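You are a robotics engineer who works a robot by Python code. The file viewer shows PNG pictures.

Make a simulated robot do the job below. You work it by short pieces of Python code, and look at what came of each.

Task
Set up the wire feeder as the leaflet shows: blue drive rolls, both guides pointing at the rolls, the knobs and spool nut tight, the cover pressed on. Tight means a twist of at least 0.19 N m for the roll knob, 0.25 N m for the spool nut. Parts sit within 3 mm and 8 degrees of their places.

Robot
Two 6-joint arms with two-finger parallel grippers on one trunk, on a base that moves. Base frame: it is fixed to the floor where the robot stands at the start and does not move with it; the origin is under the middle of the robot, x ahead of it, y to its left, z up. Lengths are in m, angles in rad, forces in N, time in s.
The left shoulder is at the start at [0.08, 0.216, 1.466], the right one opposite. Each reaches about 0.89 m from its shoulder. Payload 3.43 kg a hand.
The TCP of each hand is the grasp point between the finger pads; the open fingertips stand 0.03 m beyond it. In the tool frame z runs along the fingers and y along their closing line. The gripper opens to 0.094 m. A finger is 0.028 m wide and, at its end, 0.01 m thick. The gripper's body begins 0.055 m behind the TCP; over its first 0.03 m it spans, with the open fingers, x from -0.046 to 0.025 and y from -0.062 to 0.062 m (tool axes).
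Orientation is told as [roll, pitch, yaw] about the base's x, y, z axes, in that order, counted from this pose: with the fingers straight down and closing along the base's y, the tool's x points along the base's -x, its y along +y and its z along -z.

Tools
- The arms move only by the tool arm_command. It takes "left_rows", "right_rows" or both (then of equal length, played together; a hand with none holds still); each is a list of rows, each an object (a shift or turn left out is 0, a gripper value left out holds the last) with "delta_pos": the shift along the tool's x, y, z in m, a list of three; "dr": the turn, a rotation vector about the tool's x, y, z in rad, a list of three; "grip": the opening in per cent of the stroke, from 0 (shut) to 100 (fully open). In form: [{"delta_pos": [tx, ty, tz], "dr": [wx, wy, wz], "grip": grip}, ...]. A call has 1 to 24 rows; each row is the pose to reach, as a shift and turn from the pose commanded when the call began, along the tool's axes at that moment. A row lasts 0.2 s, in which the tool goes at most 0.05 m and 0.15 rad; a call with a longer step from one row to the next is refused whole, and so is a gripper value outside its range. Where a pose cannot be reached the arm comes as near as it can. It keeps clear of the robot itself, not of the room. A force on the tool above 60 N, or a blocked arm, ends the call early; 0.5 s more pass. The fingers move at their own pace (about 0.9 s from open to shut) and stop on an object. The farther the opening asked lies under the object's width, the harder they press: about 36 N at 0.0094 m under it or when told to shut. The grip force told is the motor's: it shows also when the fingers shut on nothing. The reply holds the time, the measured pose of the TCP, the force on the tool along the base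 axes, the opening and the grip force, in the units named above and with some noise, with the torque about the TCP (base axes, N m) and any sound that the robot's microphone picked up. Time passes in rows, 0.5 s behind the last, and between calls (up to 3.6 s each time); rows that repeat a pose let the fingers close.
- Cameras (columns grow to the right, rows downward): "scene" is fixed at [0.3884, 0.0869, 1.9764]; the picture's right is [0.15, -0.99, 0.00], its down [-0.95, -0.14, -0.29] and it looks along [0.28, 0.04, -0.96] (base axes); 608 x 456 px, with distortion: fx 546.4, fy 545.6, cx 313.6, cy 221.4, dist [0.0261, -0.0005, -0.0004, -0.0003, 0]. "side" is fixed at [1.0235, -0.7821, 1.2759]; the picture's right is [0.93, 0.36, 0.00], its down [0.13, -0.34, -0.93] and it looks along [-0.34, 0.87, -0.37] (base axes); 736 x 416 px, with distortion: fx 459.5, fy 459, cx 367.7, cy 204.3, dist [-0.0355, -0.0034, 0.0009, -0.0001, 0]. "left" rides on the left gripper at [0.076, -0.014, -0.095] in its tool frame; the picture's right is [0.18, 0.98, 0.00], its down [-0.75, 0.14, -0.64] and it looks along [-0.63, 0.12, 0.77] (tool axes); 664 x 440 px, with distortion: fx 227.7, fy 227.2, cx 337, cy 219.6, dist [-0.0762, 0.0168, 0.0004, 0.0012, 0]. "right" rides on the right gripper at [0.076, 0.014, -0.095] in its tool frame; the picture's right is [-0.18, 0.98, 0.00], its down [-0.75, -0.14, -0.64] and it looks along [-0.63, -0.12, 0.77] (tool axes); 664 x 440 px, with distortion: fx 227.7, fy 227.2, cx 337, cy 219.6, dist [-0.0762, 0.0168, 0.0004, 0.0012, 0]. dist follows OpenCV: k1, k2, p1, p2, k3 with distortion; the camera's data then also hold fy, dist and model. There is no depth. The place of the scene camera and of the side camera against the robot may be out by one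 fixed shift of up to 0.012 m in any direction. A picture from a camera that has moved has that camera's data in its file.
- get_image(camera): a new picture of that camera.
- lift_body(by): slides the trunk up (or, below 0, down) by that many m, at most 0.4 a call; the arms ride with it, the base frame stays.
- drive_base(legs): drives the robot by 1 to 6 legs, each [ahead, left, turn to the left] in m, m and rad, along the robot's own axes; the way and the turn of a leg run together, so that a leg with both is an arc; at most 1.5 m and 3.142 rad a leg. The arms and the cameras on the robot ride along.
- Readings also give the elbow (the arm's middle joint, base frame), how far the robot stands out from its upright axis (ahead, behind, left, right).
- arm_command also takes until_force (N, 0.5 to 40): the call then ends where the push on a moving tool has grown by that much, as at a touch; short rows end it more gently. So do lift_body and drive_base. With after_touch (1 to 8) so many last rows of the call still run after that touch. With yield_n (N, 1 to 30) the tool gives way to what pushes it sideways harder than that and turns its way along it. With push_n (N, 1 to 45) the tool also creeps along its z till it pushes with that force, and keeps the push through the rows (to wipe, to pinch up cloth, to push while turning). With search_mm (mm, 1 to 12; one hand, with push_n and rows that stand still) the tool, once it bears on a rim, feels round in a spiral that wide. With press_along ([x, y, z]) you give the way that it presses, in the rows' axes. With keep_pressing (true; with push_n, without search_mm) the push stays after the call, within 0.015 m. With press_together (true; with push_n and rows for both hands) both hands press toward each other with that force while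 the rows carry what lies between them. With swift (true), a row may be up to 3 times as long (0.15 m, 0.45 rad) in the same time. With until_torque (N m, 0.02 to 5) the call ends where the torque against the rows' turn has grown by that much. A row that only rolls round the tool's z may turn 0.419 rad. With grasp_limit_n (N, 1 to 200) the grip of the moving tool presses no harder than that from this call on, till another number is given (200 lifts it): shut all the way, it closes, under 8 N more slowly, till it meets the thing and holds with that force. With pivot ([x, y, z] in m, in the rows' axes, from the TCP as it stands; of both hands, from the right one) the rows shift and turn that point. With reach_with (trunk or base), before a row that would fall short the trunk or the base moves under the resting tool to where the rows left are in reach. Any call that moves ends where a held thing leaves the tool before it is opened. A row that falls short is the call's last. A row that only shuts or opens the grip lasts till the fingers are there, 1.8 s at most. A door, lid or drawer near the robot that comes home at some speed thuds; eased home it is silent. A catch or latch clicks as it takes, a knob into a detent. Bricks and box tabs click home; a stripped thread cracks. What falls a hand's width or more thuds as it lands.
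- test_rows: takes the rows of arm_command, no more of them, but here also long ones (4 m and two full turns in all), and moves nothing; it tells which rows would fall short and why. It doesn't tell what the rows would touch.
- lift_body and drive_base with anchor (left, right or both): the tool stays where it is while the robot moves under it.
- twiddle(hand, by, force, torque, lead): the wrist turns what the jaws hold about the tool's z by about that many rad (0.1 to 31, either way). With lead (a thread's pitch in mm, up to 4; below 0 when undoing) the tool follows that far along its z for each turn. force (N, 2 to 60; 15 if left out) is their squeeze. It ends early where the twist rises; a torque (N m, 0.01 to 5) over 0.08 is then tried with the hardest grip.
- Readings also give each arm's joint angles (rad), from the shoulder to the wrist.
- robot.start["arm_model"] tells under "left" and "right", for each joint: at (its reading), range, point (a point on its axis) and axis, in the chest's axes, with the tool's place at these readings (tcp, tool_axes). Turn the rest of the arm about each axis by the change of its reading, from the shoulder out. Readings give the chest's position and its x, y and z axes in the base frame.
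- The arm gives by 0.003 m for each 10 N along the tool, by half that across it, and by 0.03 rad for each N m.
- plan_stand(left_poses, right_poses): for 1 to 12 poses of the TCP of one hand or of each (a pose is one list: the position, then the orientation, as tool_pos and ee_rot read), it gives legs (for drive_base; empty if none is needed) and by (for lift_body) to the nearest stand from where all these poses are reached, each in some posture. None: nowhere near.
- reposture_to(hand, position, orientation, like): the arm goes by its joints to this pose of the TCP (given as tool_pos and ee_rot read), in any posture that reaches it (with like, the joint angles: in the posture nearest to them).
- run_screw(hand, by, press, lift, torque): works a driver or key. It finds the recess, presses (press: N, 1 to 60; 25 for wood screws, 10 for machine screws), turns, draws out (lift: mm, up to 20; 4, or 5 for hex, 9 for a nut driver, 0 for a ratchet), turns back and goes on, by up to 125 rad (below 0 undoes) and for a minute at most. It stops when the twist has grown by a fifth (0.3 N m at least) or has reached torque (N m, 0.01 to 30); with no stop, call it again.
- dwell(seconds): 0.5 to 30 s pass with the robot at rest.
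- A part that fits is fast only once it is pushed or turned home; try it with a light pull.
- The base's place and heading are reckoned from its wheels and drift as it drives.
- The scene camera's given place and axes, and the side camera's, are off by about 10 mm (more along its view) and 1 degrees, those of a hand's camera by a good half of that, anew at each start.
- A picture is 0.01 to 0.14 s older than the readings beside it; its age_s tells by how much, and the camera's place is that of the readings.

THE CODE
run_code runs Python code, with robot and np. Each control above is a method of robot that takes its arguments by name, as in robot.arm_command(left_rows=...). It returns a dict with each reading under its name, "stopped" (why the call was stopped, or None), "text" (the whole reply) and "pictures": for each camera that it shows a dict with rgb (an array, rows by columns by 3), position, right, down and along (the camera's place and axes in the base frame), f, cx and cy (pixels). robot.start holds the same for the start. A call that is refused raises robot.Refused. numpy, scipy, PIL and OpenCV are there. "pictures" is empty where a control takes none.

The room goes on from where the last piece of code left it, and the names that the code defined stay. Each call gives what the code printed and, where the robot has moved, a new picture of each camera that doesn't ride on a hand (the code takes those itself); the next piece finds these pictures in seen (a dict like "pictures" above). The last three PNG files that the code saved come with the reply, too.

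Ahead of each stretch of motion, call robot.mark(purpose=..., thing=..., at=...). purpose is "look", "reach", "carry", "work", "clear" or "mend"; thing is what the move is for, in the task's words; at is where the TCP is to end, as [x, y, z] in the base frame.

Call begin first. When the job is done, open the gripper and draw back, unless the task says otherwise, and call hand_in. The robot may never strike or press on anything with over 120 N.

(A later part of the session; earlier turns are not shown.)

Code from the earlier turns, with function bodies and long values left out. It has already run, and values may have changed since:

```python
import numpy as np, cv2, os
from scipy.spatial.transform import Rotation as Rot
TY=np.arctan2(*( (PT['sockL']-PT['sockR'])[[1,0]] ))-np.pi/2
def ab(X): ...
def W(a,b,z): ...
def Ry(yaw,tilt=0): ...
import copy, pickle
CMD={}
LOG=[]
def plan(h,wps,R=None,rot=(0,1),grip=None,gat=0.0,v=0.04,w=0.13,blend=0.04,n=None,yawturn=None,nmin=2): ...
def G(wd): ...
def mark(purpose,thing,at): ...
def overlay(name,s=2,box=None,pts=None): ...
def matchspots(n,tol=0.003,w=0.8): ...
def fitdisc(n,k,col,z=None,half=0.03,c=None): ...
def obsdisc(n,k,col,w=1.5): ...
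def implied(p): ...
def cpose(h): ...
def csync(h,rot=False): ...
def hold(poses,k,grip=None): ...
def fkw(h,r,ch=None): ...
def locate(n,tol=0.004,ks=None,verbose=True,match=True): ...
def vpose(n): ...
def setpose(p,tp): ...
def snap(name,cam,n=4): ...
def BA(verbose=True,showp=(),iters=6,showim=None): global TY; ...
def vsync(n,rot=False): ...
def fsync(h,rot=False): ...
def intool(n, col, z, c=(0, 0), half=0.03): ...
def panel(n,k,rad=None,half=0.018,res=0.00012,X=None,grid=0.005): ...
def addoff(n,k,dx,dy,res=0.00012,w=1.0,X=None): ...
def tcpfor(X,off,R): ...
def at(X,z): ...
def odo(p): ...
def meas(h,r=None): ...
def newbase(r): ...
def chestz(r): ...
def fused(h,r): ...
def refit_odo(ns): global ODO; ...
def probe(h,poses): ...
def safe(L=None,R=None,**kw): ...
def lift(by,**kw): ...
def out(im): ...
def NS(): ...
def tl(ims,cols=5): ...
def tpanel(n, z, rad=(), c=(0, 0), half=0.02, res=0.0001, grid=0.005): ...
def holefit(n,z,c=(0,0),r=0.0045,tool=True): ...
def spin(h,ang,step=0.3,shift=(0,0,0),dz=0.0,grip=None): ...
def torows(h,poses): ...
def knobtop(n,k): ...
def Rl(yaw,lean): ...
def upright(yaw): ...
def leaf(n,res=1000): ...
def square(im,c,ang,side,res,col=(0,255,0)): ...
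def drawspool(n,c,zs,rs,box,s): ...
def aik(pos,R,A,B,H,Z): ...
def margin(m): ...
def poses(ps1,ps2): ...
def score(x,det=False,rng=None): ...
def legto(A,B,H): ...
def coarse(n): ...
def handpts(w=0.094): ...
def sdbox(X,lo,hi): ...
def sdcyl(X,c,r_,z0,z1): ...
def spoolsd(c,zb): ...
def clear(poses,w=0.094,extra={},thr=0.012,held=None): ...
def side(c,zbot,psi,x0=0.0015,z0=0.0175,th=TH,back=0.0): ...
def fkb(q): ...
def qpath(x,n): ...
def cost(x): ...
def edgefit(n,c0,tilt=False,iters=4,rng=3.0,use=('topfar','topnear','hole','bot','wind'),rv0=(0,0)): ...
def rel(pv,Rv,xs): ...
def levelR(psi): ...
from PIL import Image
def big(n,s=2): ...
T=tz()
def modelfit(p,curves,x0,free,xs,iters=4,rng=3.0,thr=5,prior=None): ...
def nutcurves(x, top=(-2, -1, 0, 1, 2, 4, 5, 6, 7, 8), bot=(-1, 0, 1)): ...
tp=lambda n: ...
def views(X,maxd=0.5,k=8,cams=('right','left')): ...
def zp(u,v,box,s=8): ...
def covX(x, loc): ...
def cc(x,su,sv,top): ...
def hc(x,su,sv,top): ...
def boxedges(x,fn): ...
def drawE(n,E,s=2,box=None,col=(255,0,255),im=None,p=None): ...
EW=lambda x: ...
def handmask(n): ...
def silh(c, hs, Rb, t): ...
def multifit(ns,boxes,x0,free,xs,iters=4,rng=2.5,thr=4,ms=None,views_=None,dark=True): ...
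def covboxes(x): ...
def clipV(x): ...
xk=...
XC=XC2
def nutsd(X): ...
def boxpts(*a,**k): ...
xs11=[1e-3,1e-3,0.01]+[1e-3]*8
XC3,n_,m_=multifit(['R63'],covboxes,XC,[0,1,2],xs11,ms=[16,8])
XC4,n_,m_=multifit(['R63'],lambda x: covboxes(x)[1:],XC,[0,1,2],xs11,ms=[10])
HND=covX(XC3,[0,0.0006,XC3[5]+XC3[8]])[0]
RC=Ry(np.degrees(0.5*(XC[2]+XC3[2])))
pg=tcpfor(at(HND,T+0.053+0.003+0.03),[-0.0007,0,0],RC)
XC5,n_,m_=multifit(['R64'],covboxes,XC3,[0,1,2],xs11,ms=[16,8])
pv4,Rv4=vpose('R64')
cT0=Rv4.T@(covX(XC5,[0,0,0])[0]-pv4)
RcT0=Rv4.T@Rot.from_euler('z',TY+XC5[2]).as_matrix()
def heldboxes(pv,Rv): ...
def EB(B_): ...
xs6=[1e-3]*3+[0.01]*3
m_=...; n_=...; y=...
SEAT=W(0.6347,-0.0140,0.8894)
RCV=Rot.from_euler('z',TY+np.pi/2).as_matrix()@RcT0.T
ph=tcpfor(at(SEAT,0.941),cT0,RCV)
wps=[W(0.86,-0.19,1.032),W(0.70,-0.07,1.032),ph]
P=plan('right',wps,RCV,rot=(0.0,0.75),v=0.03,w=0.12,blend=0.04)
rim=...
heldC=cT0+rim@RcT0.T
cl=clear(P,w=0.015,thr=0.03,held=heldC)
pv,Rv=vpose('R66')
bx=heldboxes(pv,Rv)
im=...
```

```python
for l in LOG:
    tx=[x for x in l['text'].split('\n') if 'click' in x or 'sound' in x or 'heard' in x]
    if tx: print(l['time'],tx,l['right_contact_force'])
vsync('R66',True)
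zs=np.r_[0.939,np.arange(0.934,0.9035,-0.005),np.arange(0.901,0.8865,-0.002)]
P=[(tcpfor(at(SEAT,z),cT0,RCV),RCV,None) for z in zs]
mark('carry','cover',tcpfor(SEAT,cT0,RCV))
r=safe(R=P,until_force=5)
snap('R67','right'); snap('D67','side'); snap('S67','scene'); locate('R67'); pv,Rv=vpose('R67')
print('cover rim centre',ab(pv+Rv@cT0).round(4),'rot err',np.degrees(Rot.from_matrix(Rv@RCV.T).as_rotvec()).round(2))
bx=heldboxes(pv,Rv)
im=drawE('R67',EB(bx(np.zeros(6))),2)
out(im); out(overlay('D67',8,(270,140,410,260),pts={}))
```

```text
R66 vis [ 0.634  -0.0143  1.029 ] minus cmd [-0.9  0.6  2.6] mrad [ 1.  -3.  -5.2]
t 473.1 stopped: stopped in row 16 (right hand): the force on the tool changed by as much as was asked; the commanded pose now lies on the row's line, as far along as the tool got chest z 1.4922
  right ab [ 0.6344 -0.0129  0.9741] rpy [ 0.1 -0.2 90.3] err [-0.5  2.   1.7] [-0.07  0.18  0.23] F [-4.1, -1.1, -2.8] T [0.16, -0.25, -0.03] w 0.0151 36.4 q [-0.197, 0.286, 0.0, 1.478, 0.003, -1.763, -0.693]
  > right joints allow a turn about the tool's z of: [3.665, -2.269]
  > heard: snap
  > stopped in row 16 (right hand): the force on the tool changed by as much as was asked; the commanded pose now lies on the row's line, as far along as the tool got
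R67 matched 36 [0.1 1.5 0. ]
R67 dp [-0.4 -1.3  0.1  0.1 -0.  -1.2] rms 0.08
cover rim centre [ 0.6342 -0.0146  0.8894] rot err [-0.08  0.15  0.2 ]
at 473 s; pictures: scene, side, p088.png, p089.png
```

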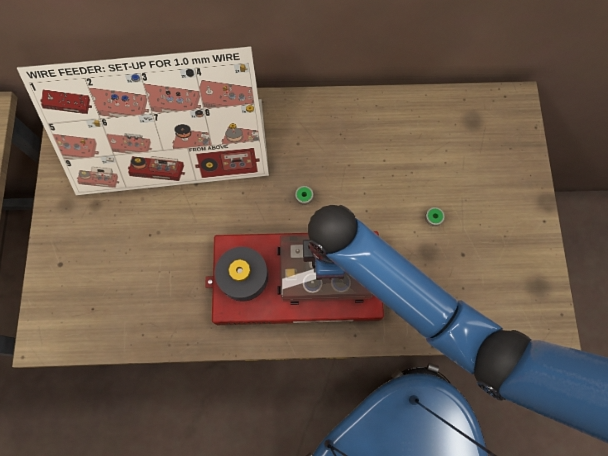

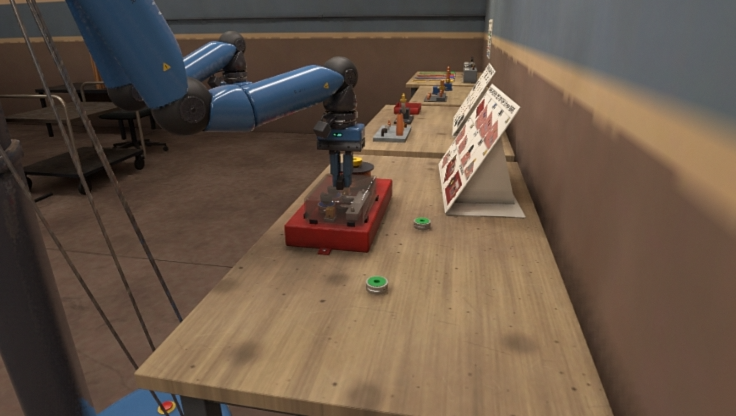

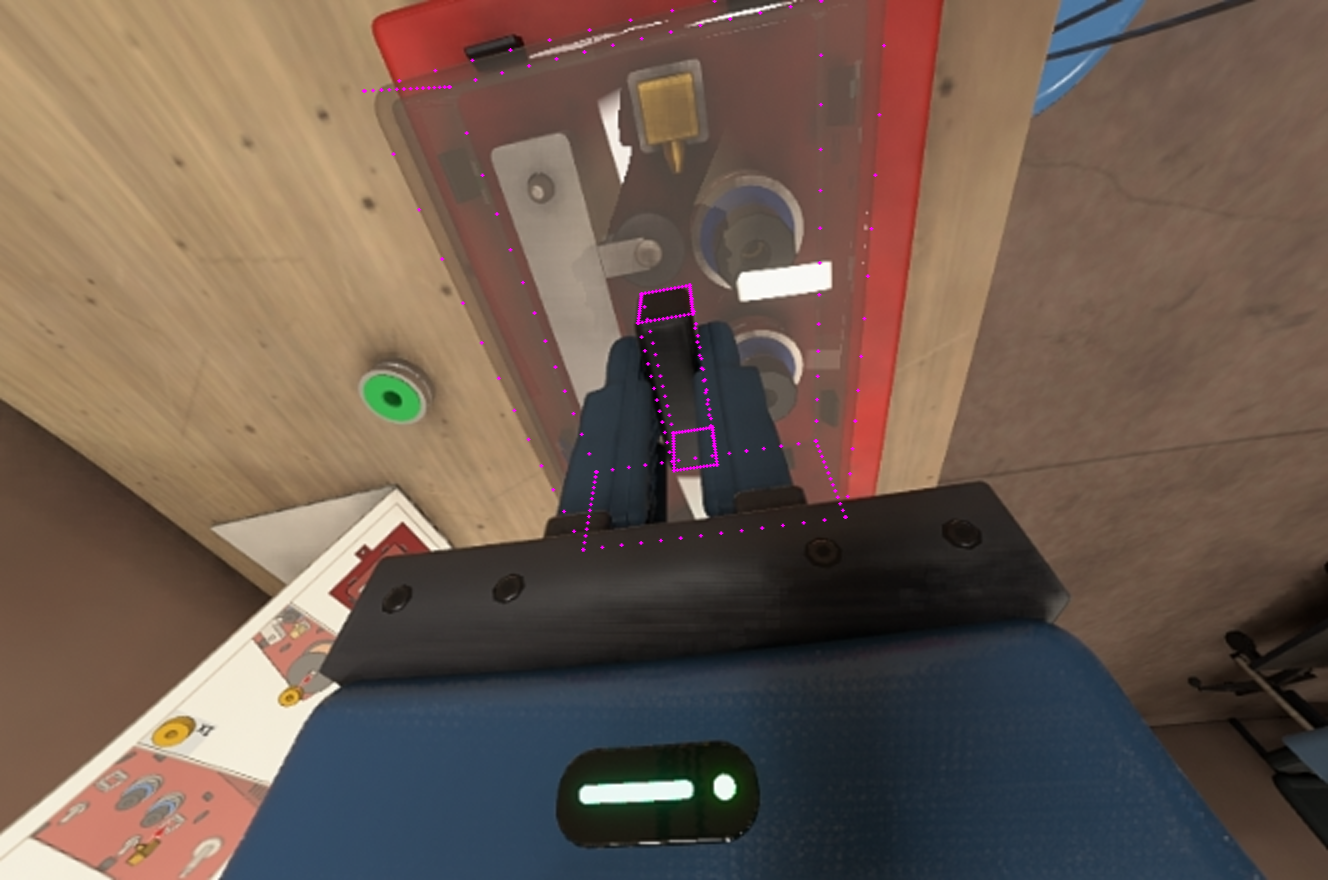

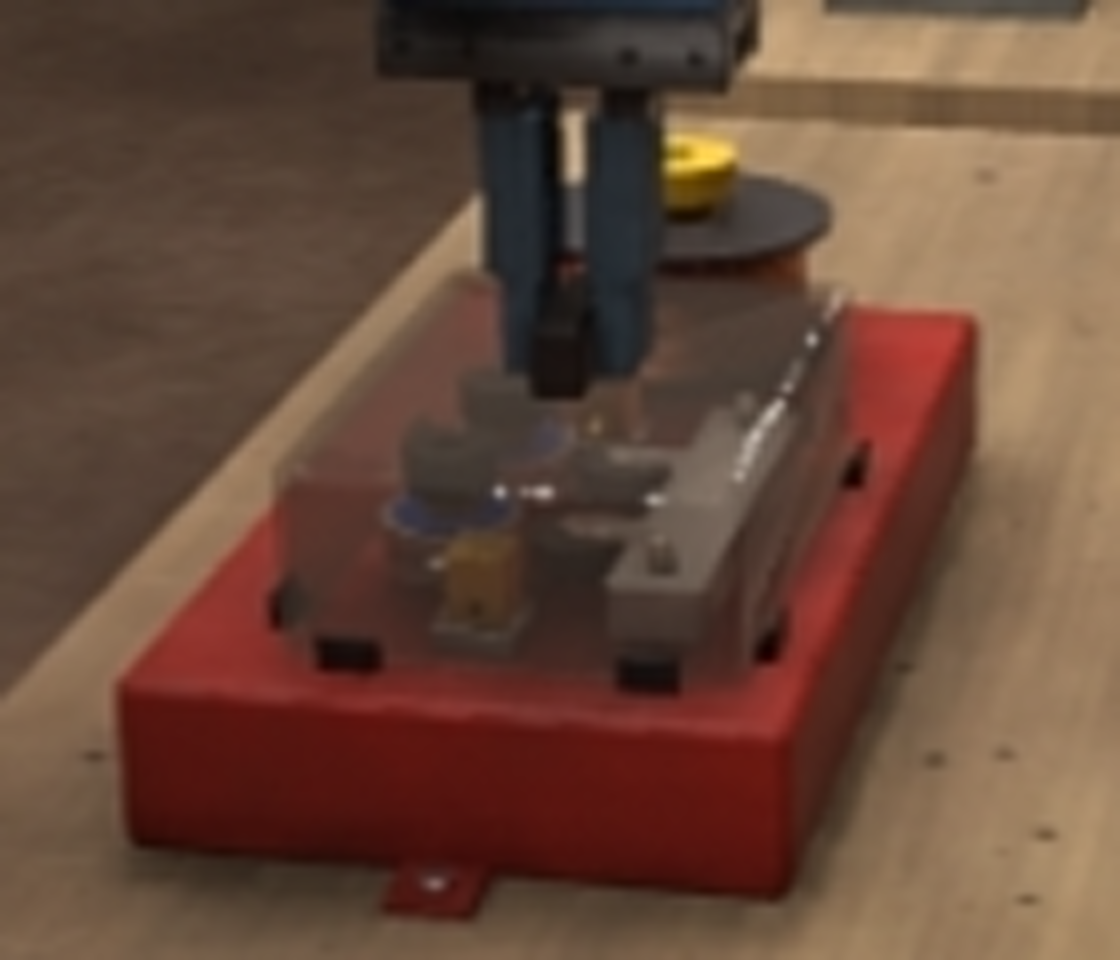

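```python
vsync('R67',True)
p0,R0_=CMD['right']; z_seat=p0[2]
mark('work','cover',p0)
sh=np.array([-0.0005,-0.0001,0])
r=safe(R=[(p0+sh,R0_,None)]*5,push_n=15)
Fp=np.array(r['right_contact_force'])
snap('R68','right'); locate('R68'); pv,Rv=vpose('R68'); print('pressed: rim',ab(pv+Rv@cT0).round(4))
y,n_,m_=multifit(['R68'],heldboxes(pv,Rv),np.zeros(6),[0,1,2],xs6,ms=[16,8]); print('cover in hand shift',(y[:3]*1000).round(1))
print(r['text'][-400:])
out(drawE('R68',EB(heldboxes(pv,Rv)(np.zeros(6))),2))
```

```text
R67 vis [ 0.6346 -0.0154  0.9747] minus cmd [-0.2 -0.5  2.4] mrad [-1.3  2.7  3.4]
t 474.2 stopped: None chest z 1.4919
  right ab [ 0.6344 -0.0129  0.9741] rpy [ 0.1 -0.2 90.3] err [ 0.3  2.5 -0.6] [0.   0.03 0.03] F [-2.0, -3.1, 12.0] T [-0.23, 0.01, 0.05] w 0.0151 36.2 q [-0.195, 0.29, 0.0, 1.47, 0.005, -1.759, -0.693]
  > right joints allow a turn about the tool's z of: [3.665, -2.269]
R68 matched 36 [-0.   1.4  0. ]
R68 dp [-1.2 -2.1  0.8 -0.1 -0.8  0.1] rms 0.19
pressed: rim [ 0.6342 -0.0147  0.8894]
cover in hand shift [-0.2 -0.1  0.1]
.0, 1.47, 0.005, -1.759, -0.693]
right_elbow: [0.4712, -0.19, 1.1561]
right joints allow a turn about the tool's z of: [3.665, -2.269]
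trunk travel left (down, up): [-0.824, 0.016]
robot x, y, heading: [0.1873, -0.2252, 0.842]
stands out: [0.581, 0.398, 0.426, 0.368]
chest position: [0.1836, -0.2256, 1.4919]
chest axes: [[0.6653, 0.7466, 0.0017], [-0.7466, 0.6653, -0.0004], [-0.0014, -0.001, 1.0]]
at 474 s; pictures: scene, side, p090.png
```

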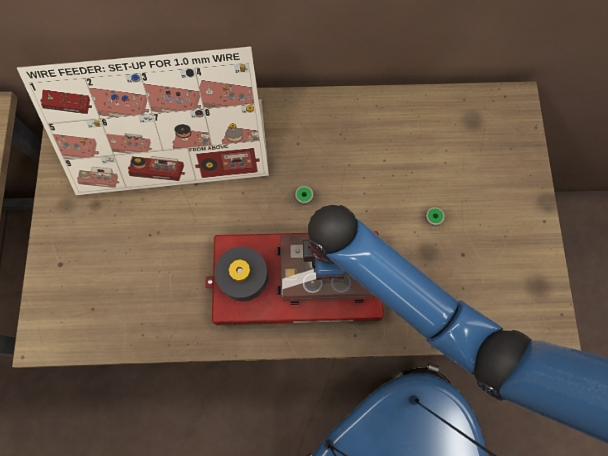

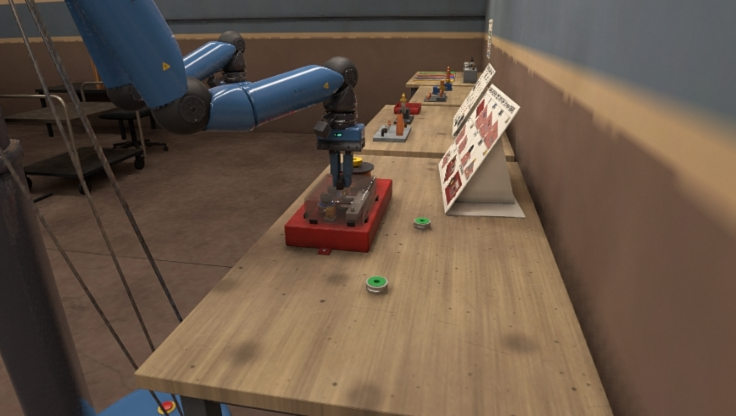

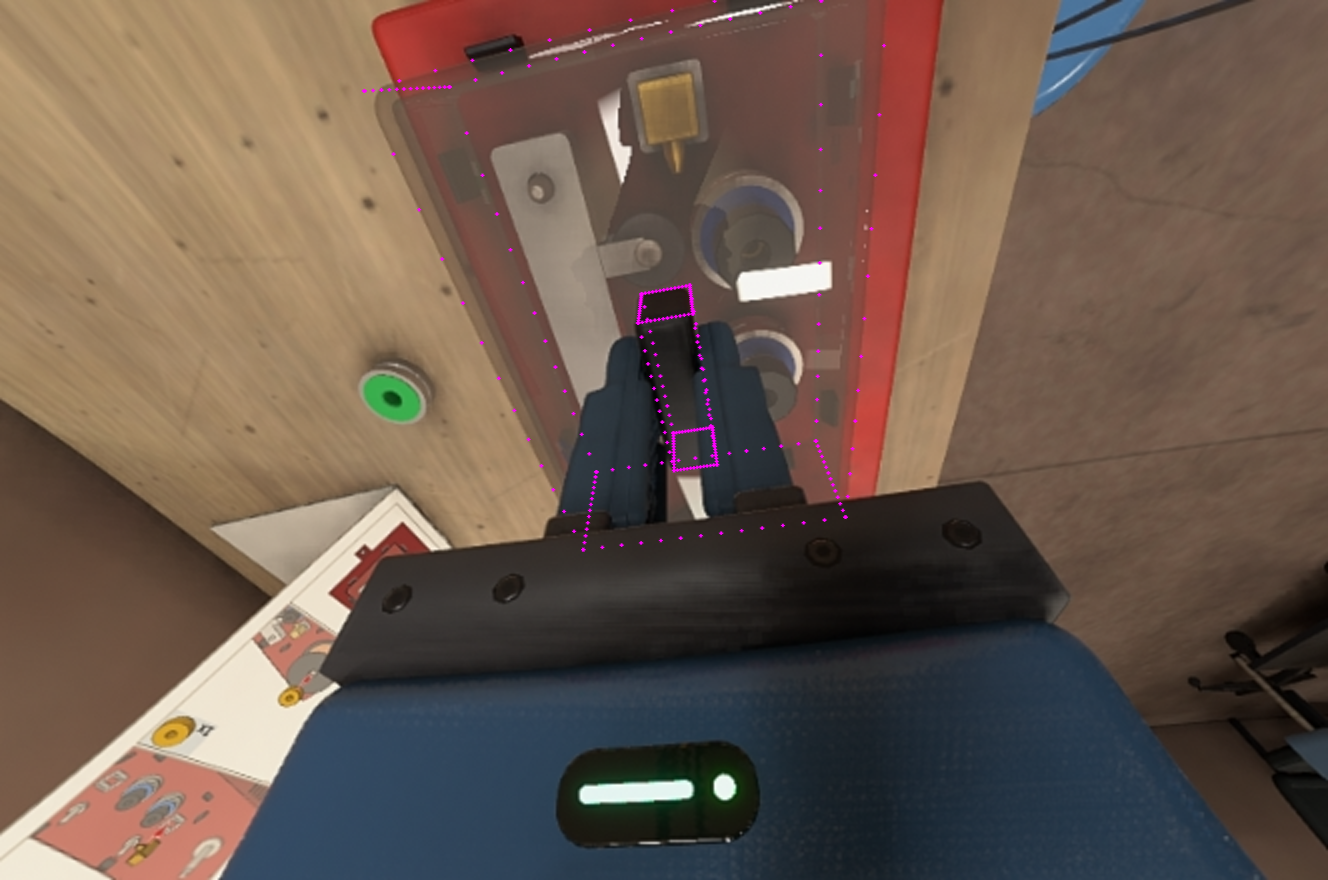

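```python
p0,R0_=CMD['right']
mark('work','cover',p0)
P=[(p0+[-0.0001,-0.0002,dz],R0_,None) for dz in (0.002,0.004,0.0054,0.0054,0.0054)]
r=safe(R=P)
snap('R69','right'); locate('R69'); pv,Rv=vpose('R69'); print('pulled: rim',ab(pv+Rv@cT0).round(4))
```

```text
t 475.3 stopped: None chest z 1.4923
  right ab [ 0.6344 -0.0129  0.9741] rpy [ 0.1 -0.2 90.3] err [ 0.4  2.7 -6. ] [0.   0.03 0.03] F [-2.8, -2.5, 2.2] T [-0.03, -0.12, -0.04] w 0.0151 36.2 q [-0.195, 0.286, 0.0, 1.475, 0.005, -1.763, -0.693]
  > right joints allow a turn about the tool's z of: [3.665, -2.269]
R69 matched 37 [-1.4 -0.3  0. ]
R69 dp [-0.6 -0.8  0.8  1.1 -1.8 -0.1] rms 0.1
pulled: rim [ 0.6342 -0.0146  0.8894]
at 475 s; pictures: scene, side
```

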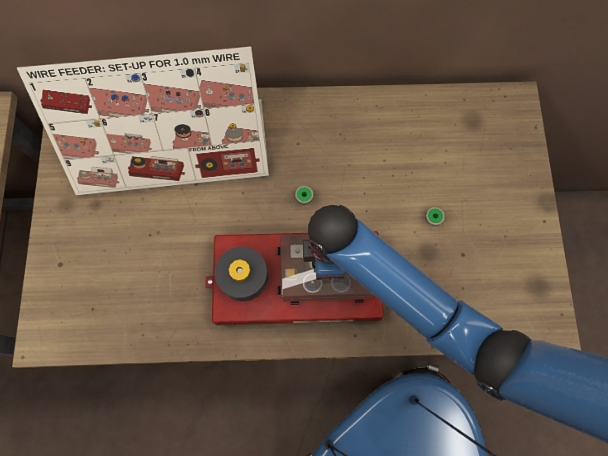

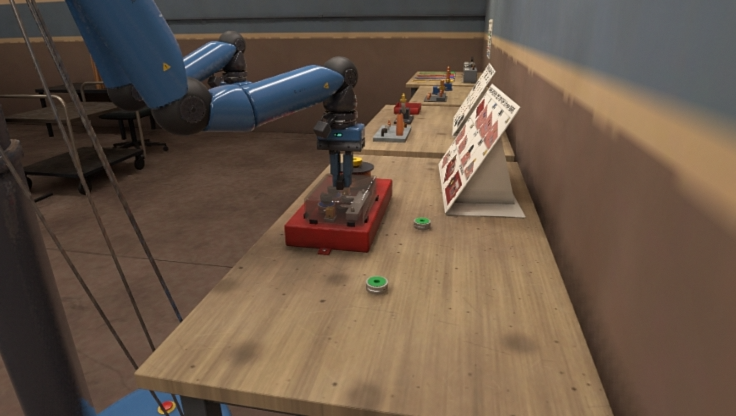

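```python
p0,R0_=CMD['right']
P=[(p0+[-0.0002,-0.0002,dz],R0_,None) for dz in (0.0015,0.003,0.004,0.004,0.004)]
r=safe(R=P)
snap('R70','right'); locate('R70'); pv,Rv=vpose('R70'); print('pulled: rim',ab(pv+Rv@cT0).round(4))
```

```text
t 476.4 stopped: None chest z 1.4911
  right ab [ 0.6344 -0.0129  0.9741] rpy [ 0.2 -0.2 90.3] err [  0.6   2.9 -10. ] [-0.02  0.14  0.03] F [-1.6, 1.1, -7.0] T [-0.5, 0.0, -0.03] w 0.0151 35.9 q [-0.197, 0.284, 0.0, 1.482, 0.005, -1.765, -0.691]
  > right joints allow a turn about the tool's z of: [3.665, -2.269]
R70 matched 36 [-0.9  0.8  0. ]
R70 dp [ 0.2 -1.   0.3 -0.4 -0.9 -0.1] rms 0.1
pulled: rim [ 0.6341 -0.0146  0.8894]
at 476 s; pictures: scene, side
```

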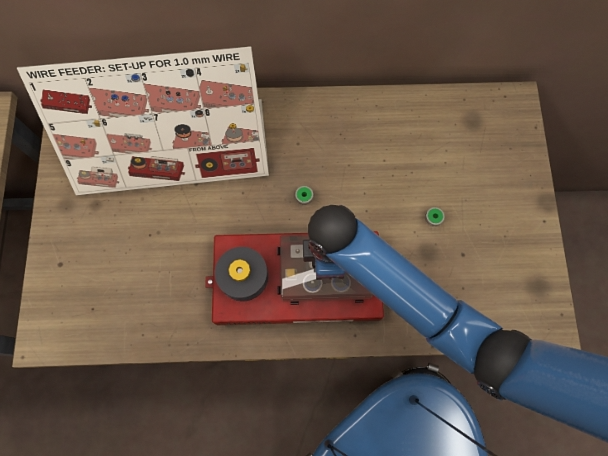

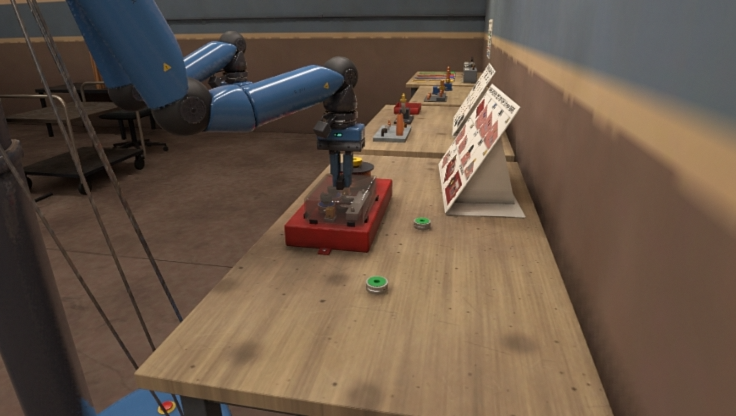

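```python
p0,R0_=CMD['right']
pr=p0+[0,0,-0.003]
end=W(0.73,-0.25,1.035)
CM=copy.deepcopy(CMD); CMD['right']=(pr,R0_)
P2=plan('right',[at(pr,1.035),end],Ry(60),rot=(0.3,1),v=0.035,blend=0.03,grip=100,gat=0.3)
CMD['right']=CM['right']
P=[(pr,R0_,None),(pr,R0_,G(0.04))]+P2
for p,R,g in P[:6]: print(ab(p).round(3),g)
mark('clear','cover',end)
r=safe(R=P)
snap('S71','scene'); snap('D71','side'); snap('R71','right'); snap('L71','left')
out(overlay('S71',7,(195,220,400,335),pts={})); out(overlay('D71',9,(270,140,410,260),pts={}))
Image.fromarray(np.vstack([big('R71',1.5),big('L71',1.5)])).save('c.png')
```

```text
[ 0.634 -0.016  0.981] None
[ 0.634 -0.016  0.981] 42.5531914893617
[ 0.634 -0.016  0.989] None
[ 0.634 -0.017  1.014] None
[ 0.643 -0.037  1.035] None
[ 0.655 -0.068  1.035] 100
t 479.8 stopped: None chest z 1.4912
  right ab [ 0.7312 -0.2477  1.0267] rpy [ 0.2 -0.1 60.3] err [ 1.2  2.3 -8.3] [0.14 0.19 0.27] F [0.6, -0.4, 0.8] T [0.05, 0.0, 0.0] w 0.0937 0.1 q [0.389, 0.169, 0.0, 1.803, 0.005, -1.974, -0.75]
  > right joints allow a turn about the tool's z of: [3.665, -2.269]
at 480 s; pictures: scene, side, p091.png, p092.png, c.png
```

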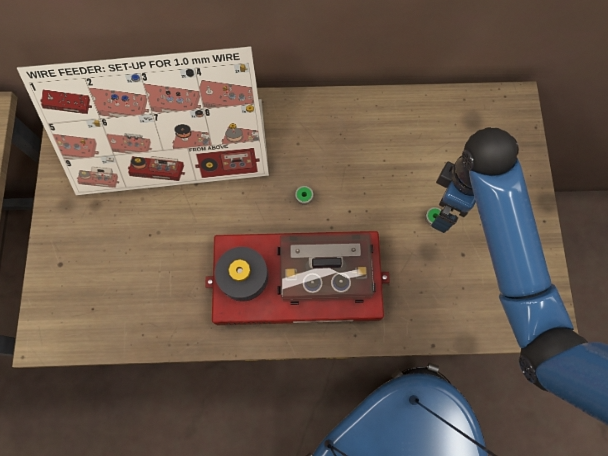

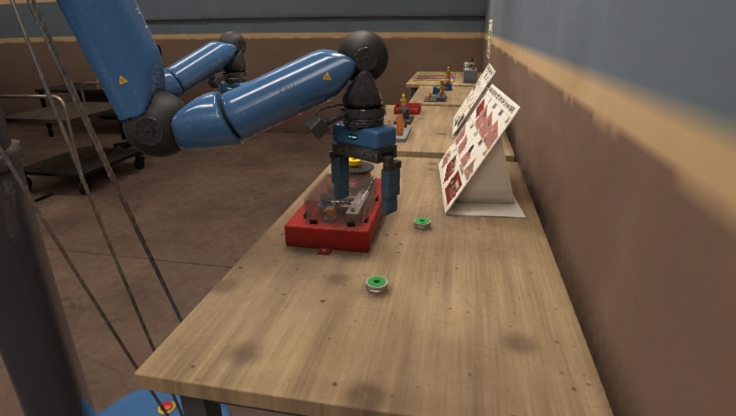

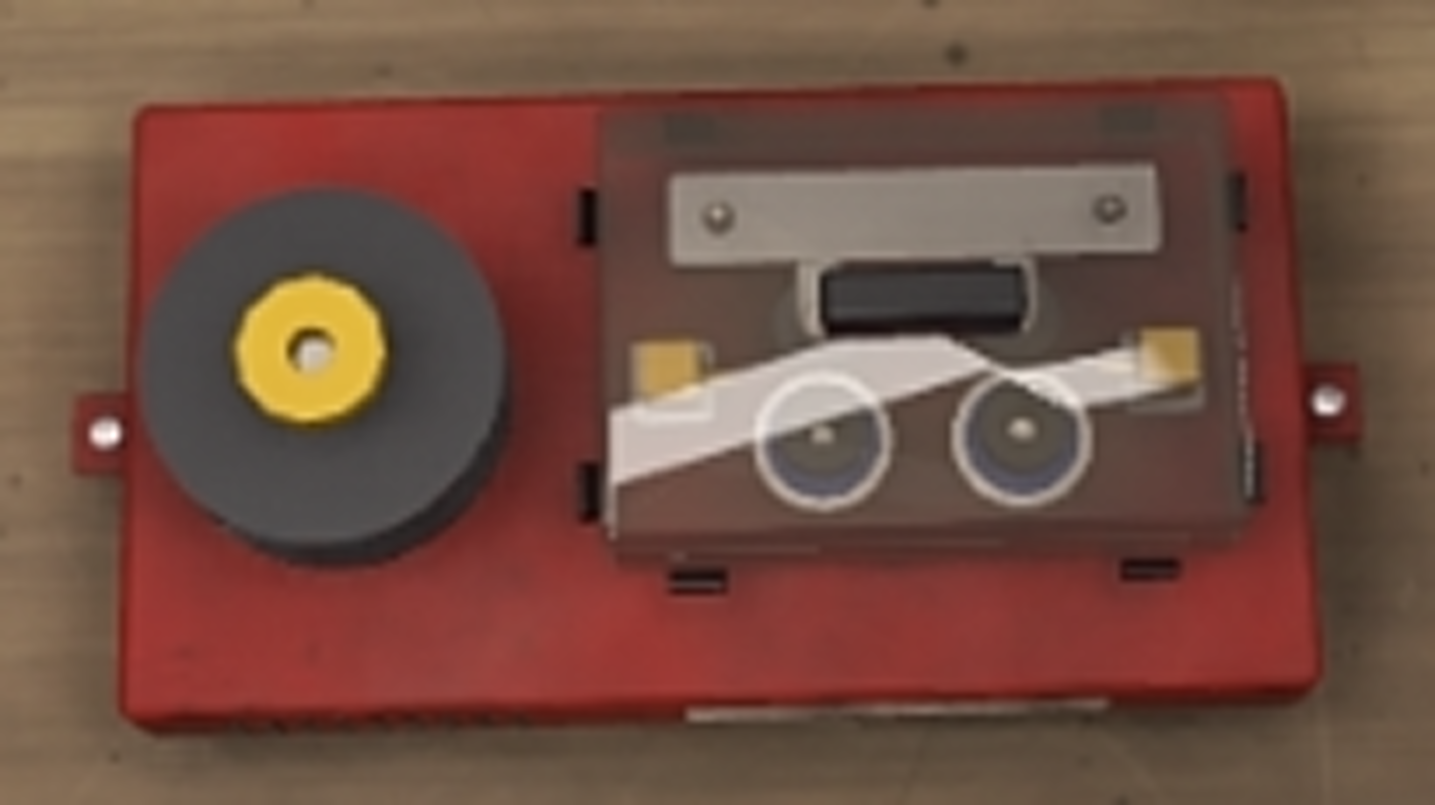

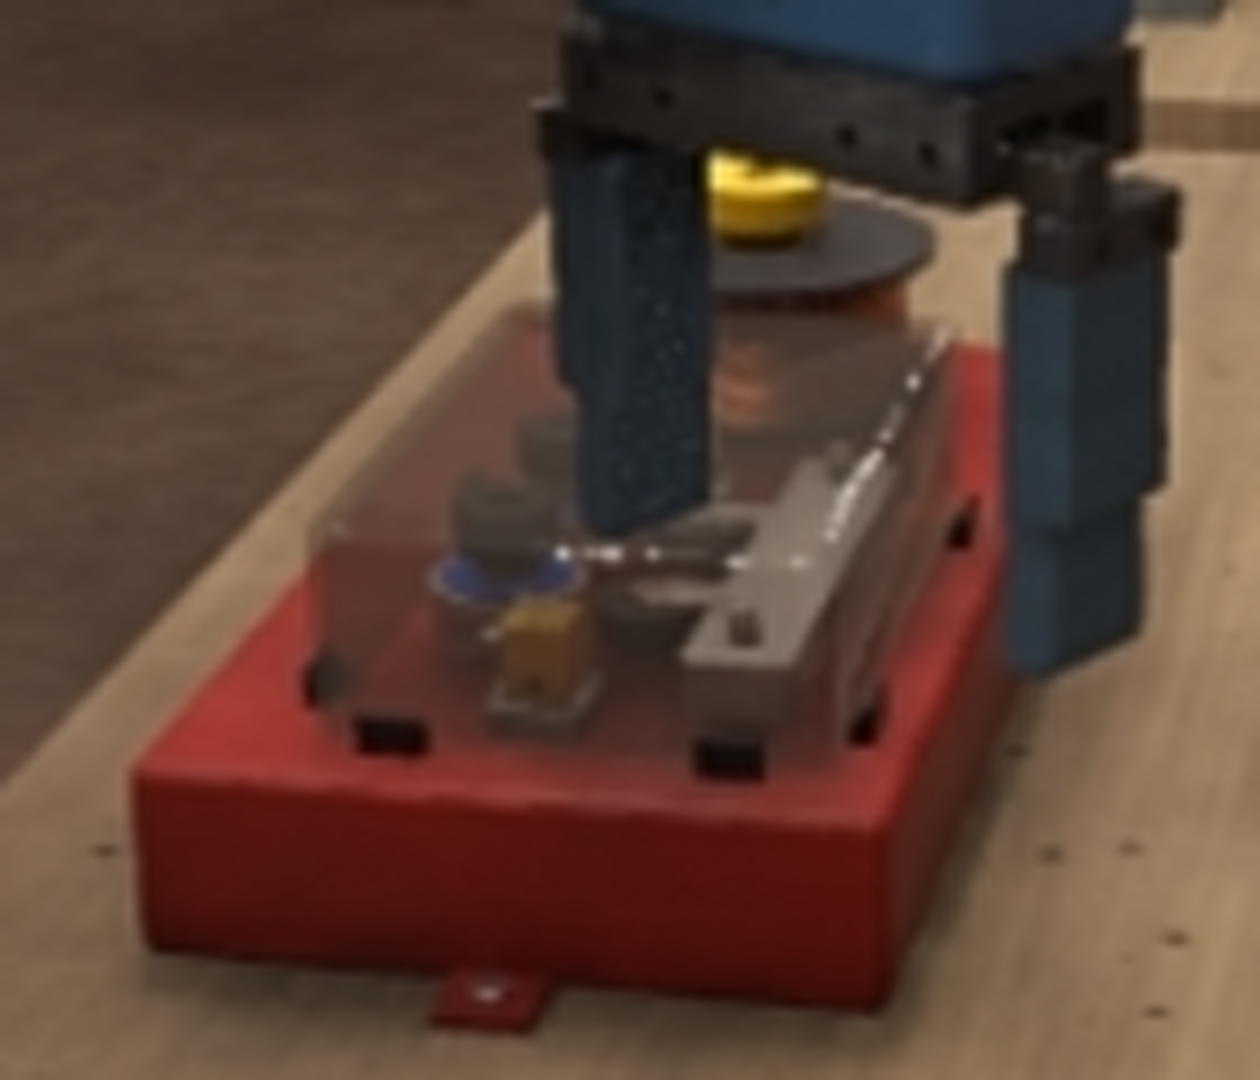

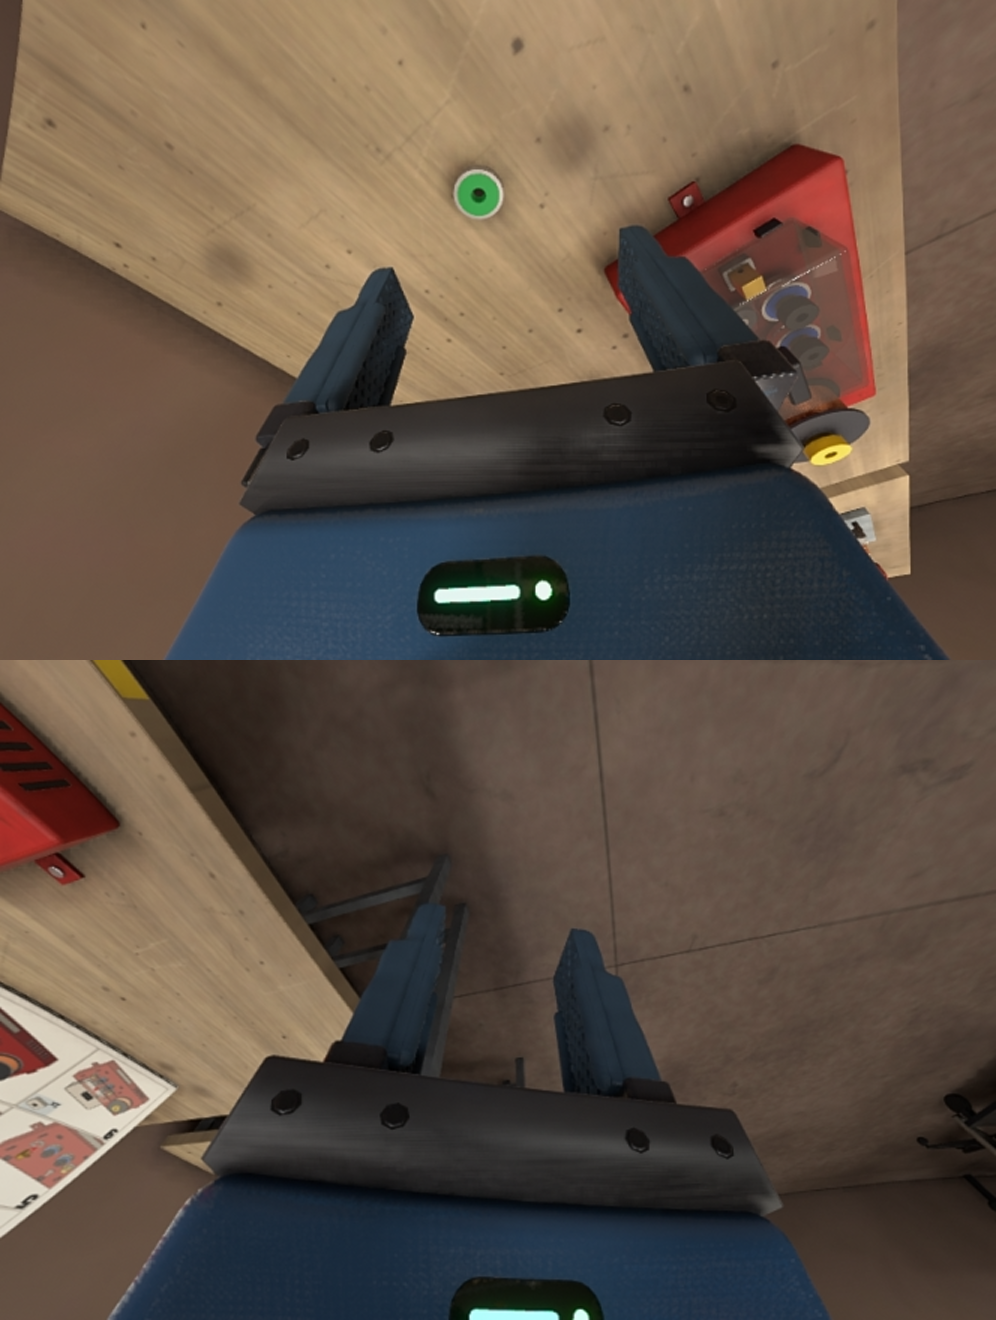

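```python
locate('R71')
def fin(y):
    Rc=Rot.from_rotvec(y[3:6]).as_matrix()@Rot.from_euler('z',TY+np.pi/2).as_matrix(); c=SEAT+y[:3]; x=XC
    return [(c+Rc@[0,0,x[5]/2],np.array([x[3],x[4],x[5]])/2,Rc),(c+Rc@[0,0,x[5]+x[8]/2],np.array(x[6:9])/2,Rc)]
y,n_,m_=multifit(['S71'],lambda y: fin(y)[1:],np.zeros(6),[0,1,5],xs6,ms=[10]); print('handle off its place, mm',(ab(y[:3])*1000).round(1),'deg',np.degrees(y[5]).round(2),n_,m_)
out(drawE('S71',EB(fin(np.zeros(6))),7,(195,220,400,335)))
tl([panel(n,k,[0.02],half=0.03,res=0.00015,grid=0) for k,n in [('green1','S0'),('green1','S71'),('green2','D0'),('green2','D71')]],4)
```

```text
R71 matched 74 [-1.5  0.5  0. ]
R71 dp [-0.  -0.8  0.6  0.1 -2.9 -0.2] rms 0.7
handle off its place, mm [-0.6  0.7  0. ] deg 1.21 54 0.21
at 480 s; pictures: p093.png, p094.png
```

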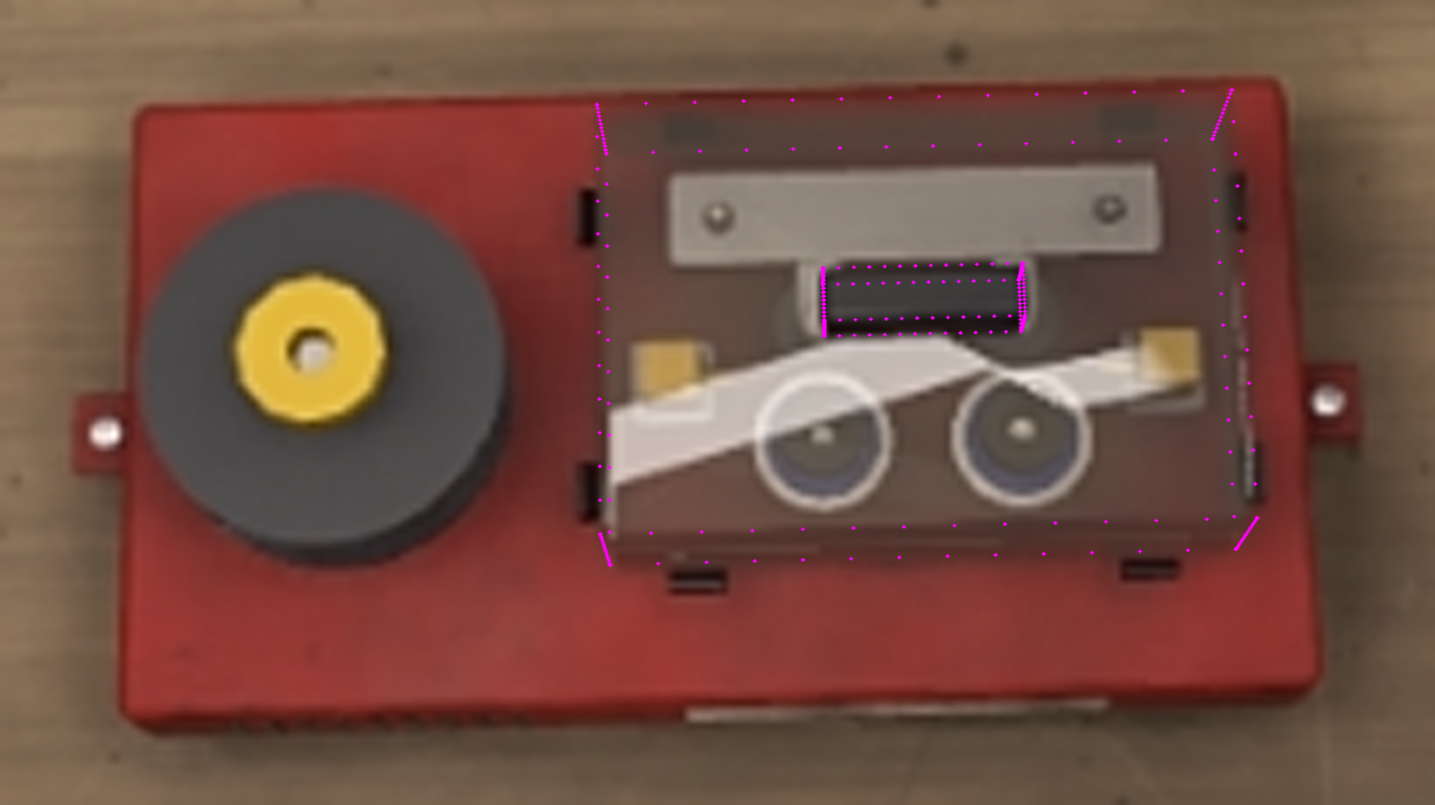

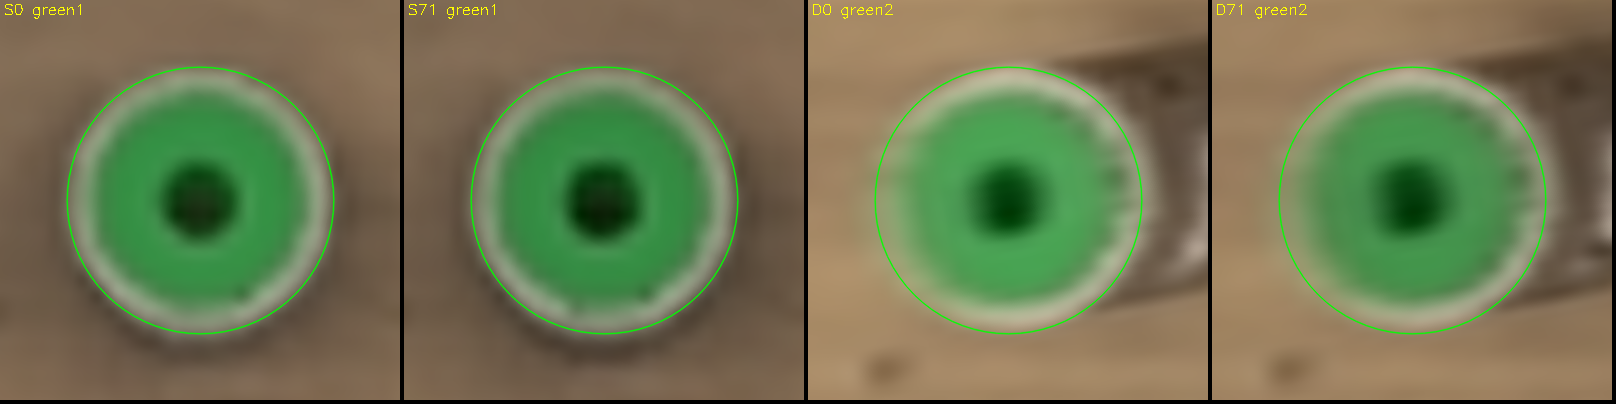

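Request:
hand_in()

```text
Handed in.
```

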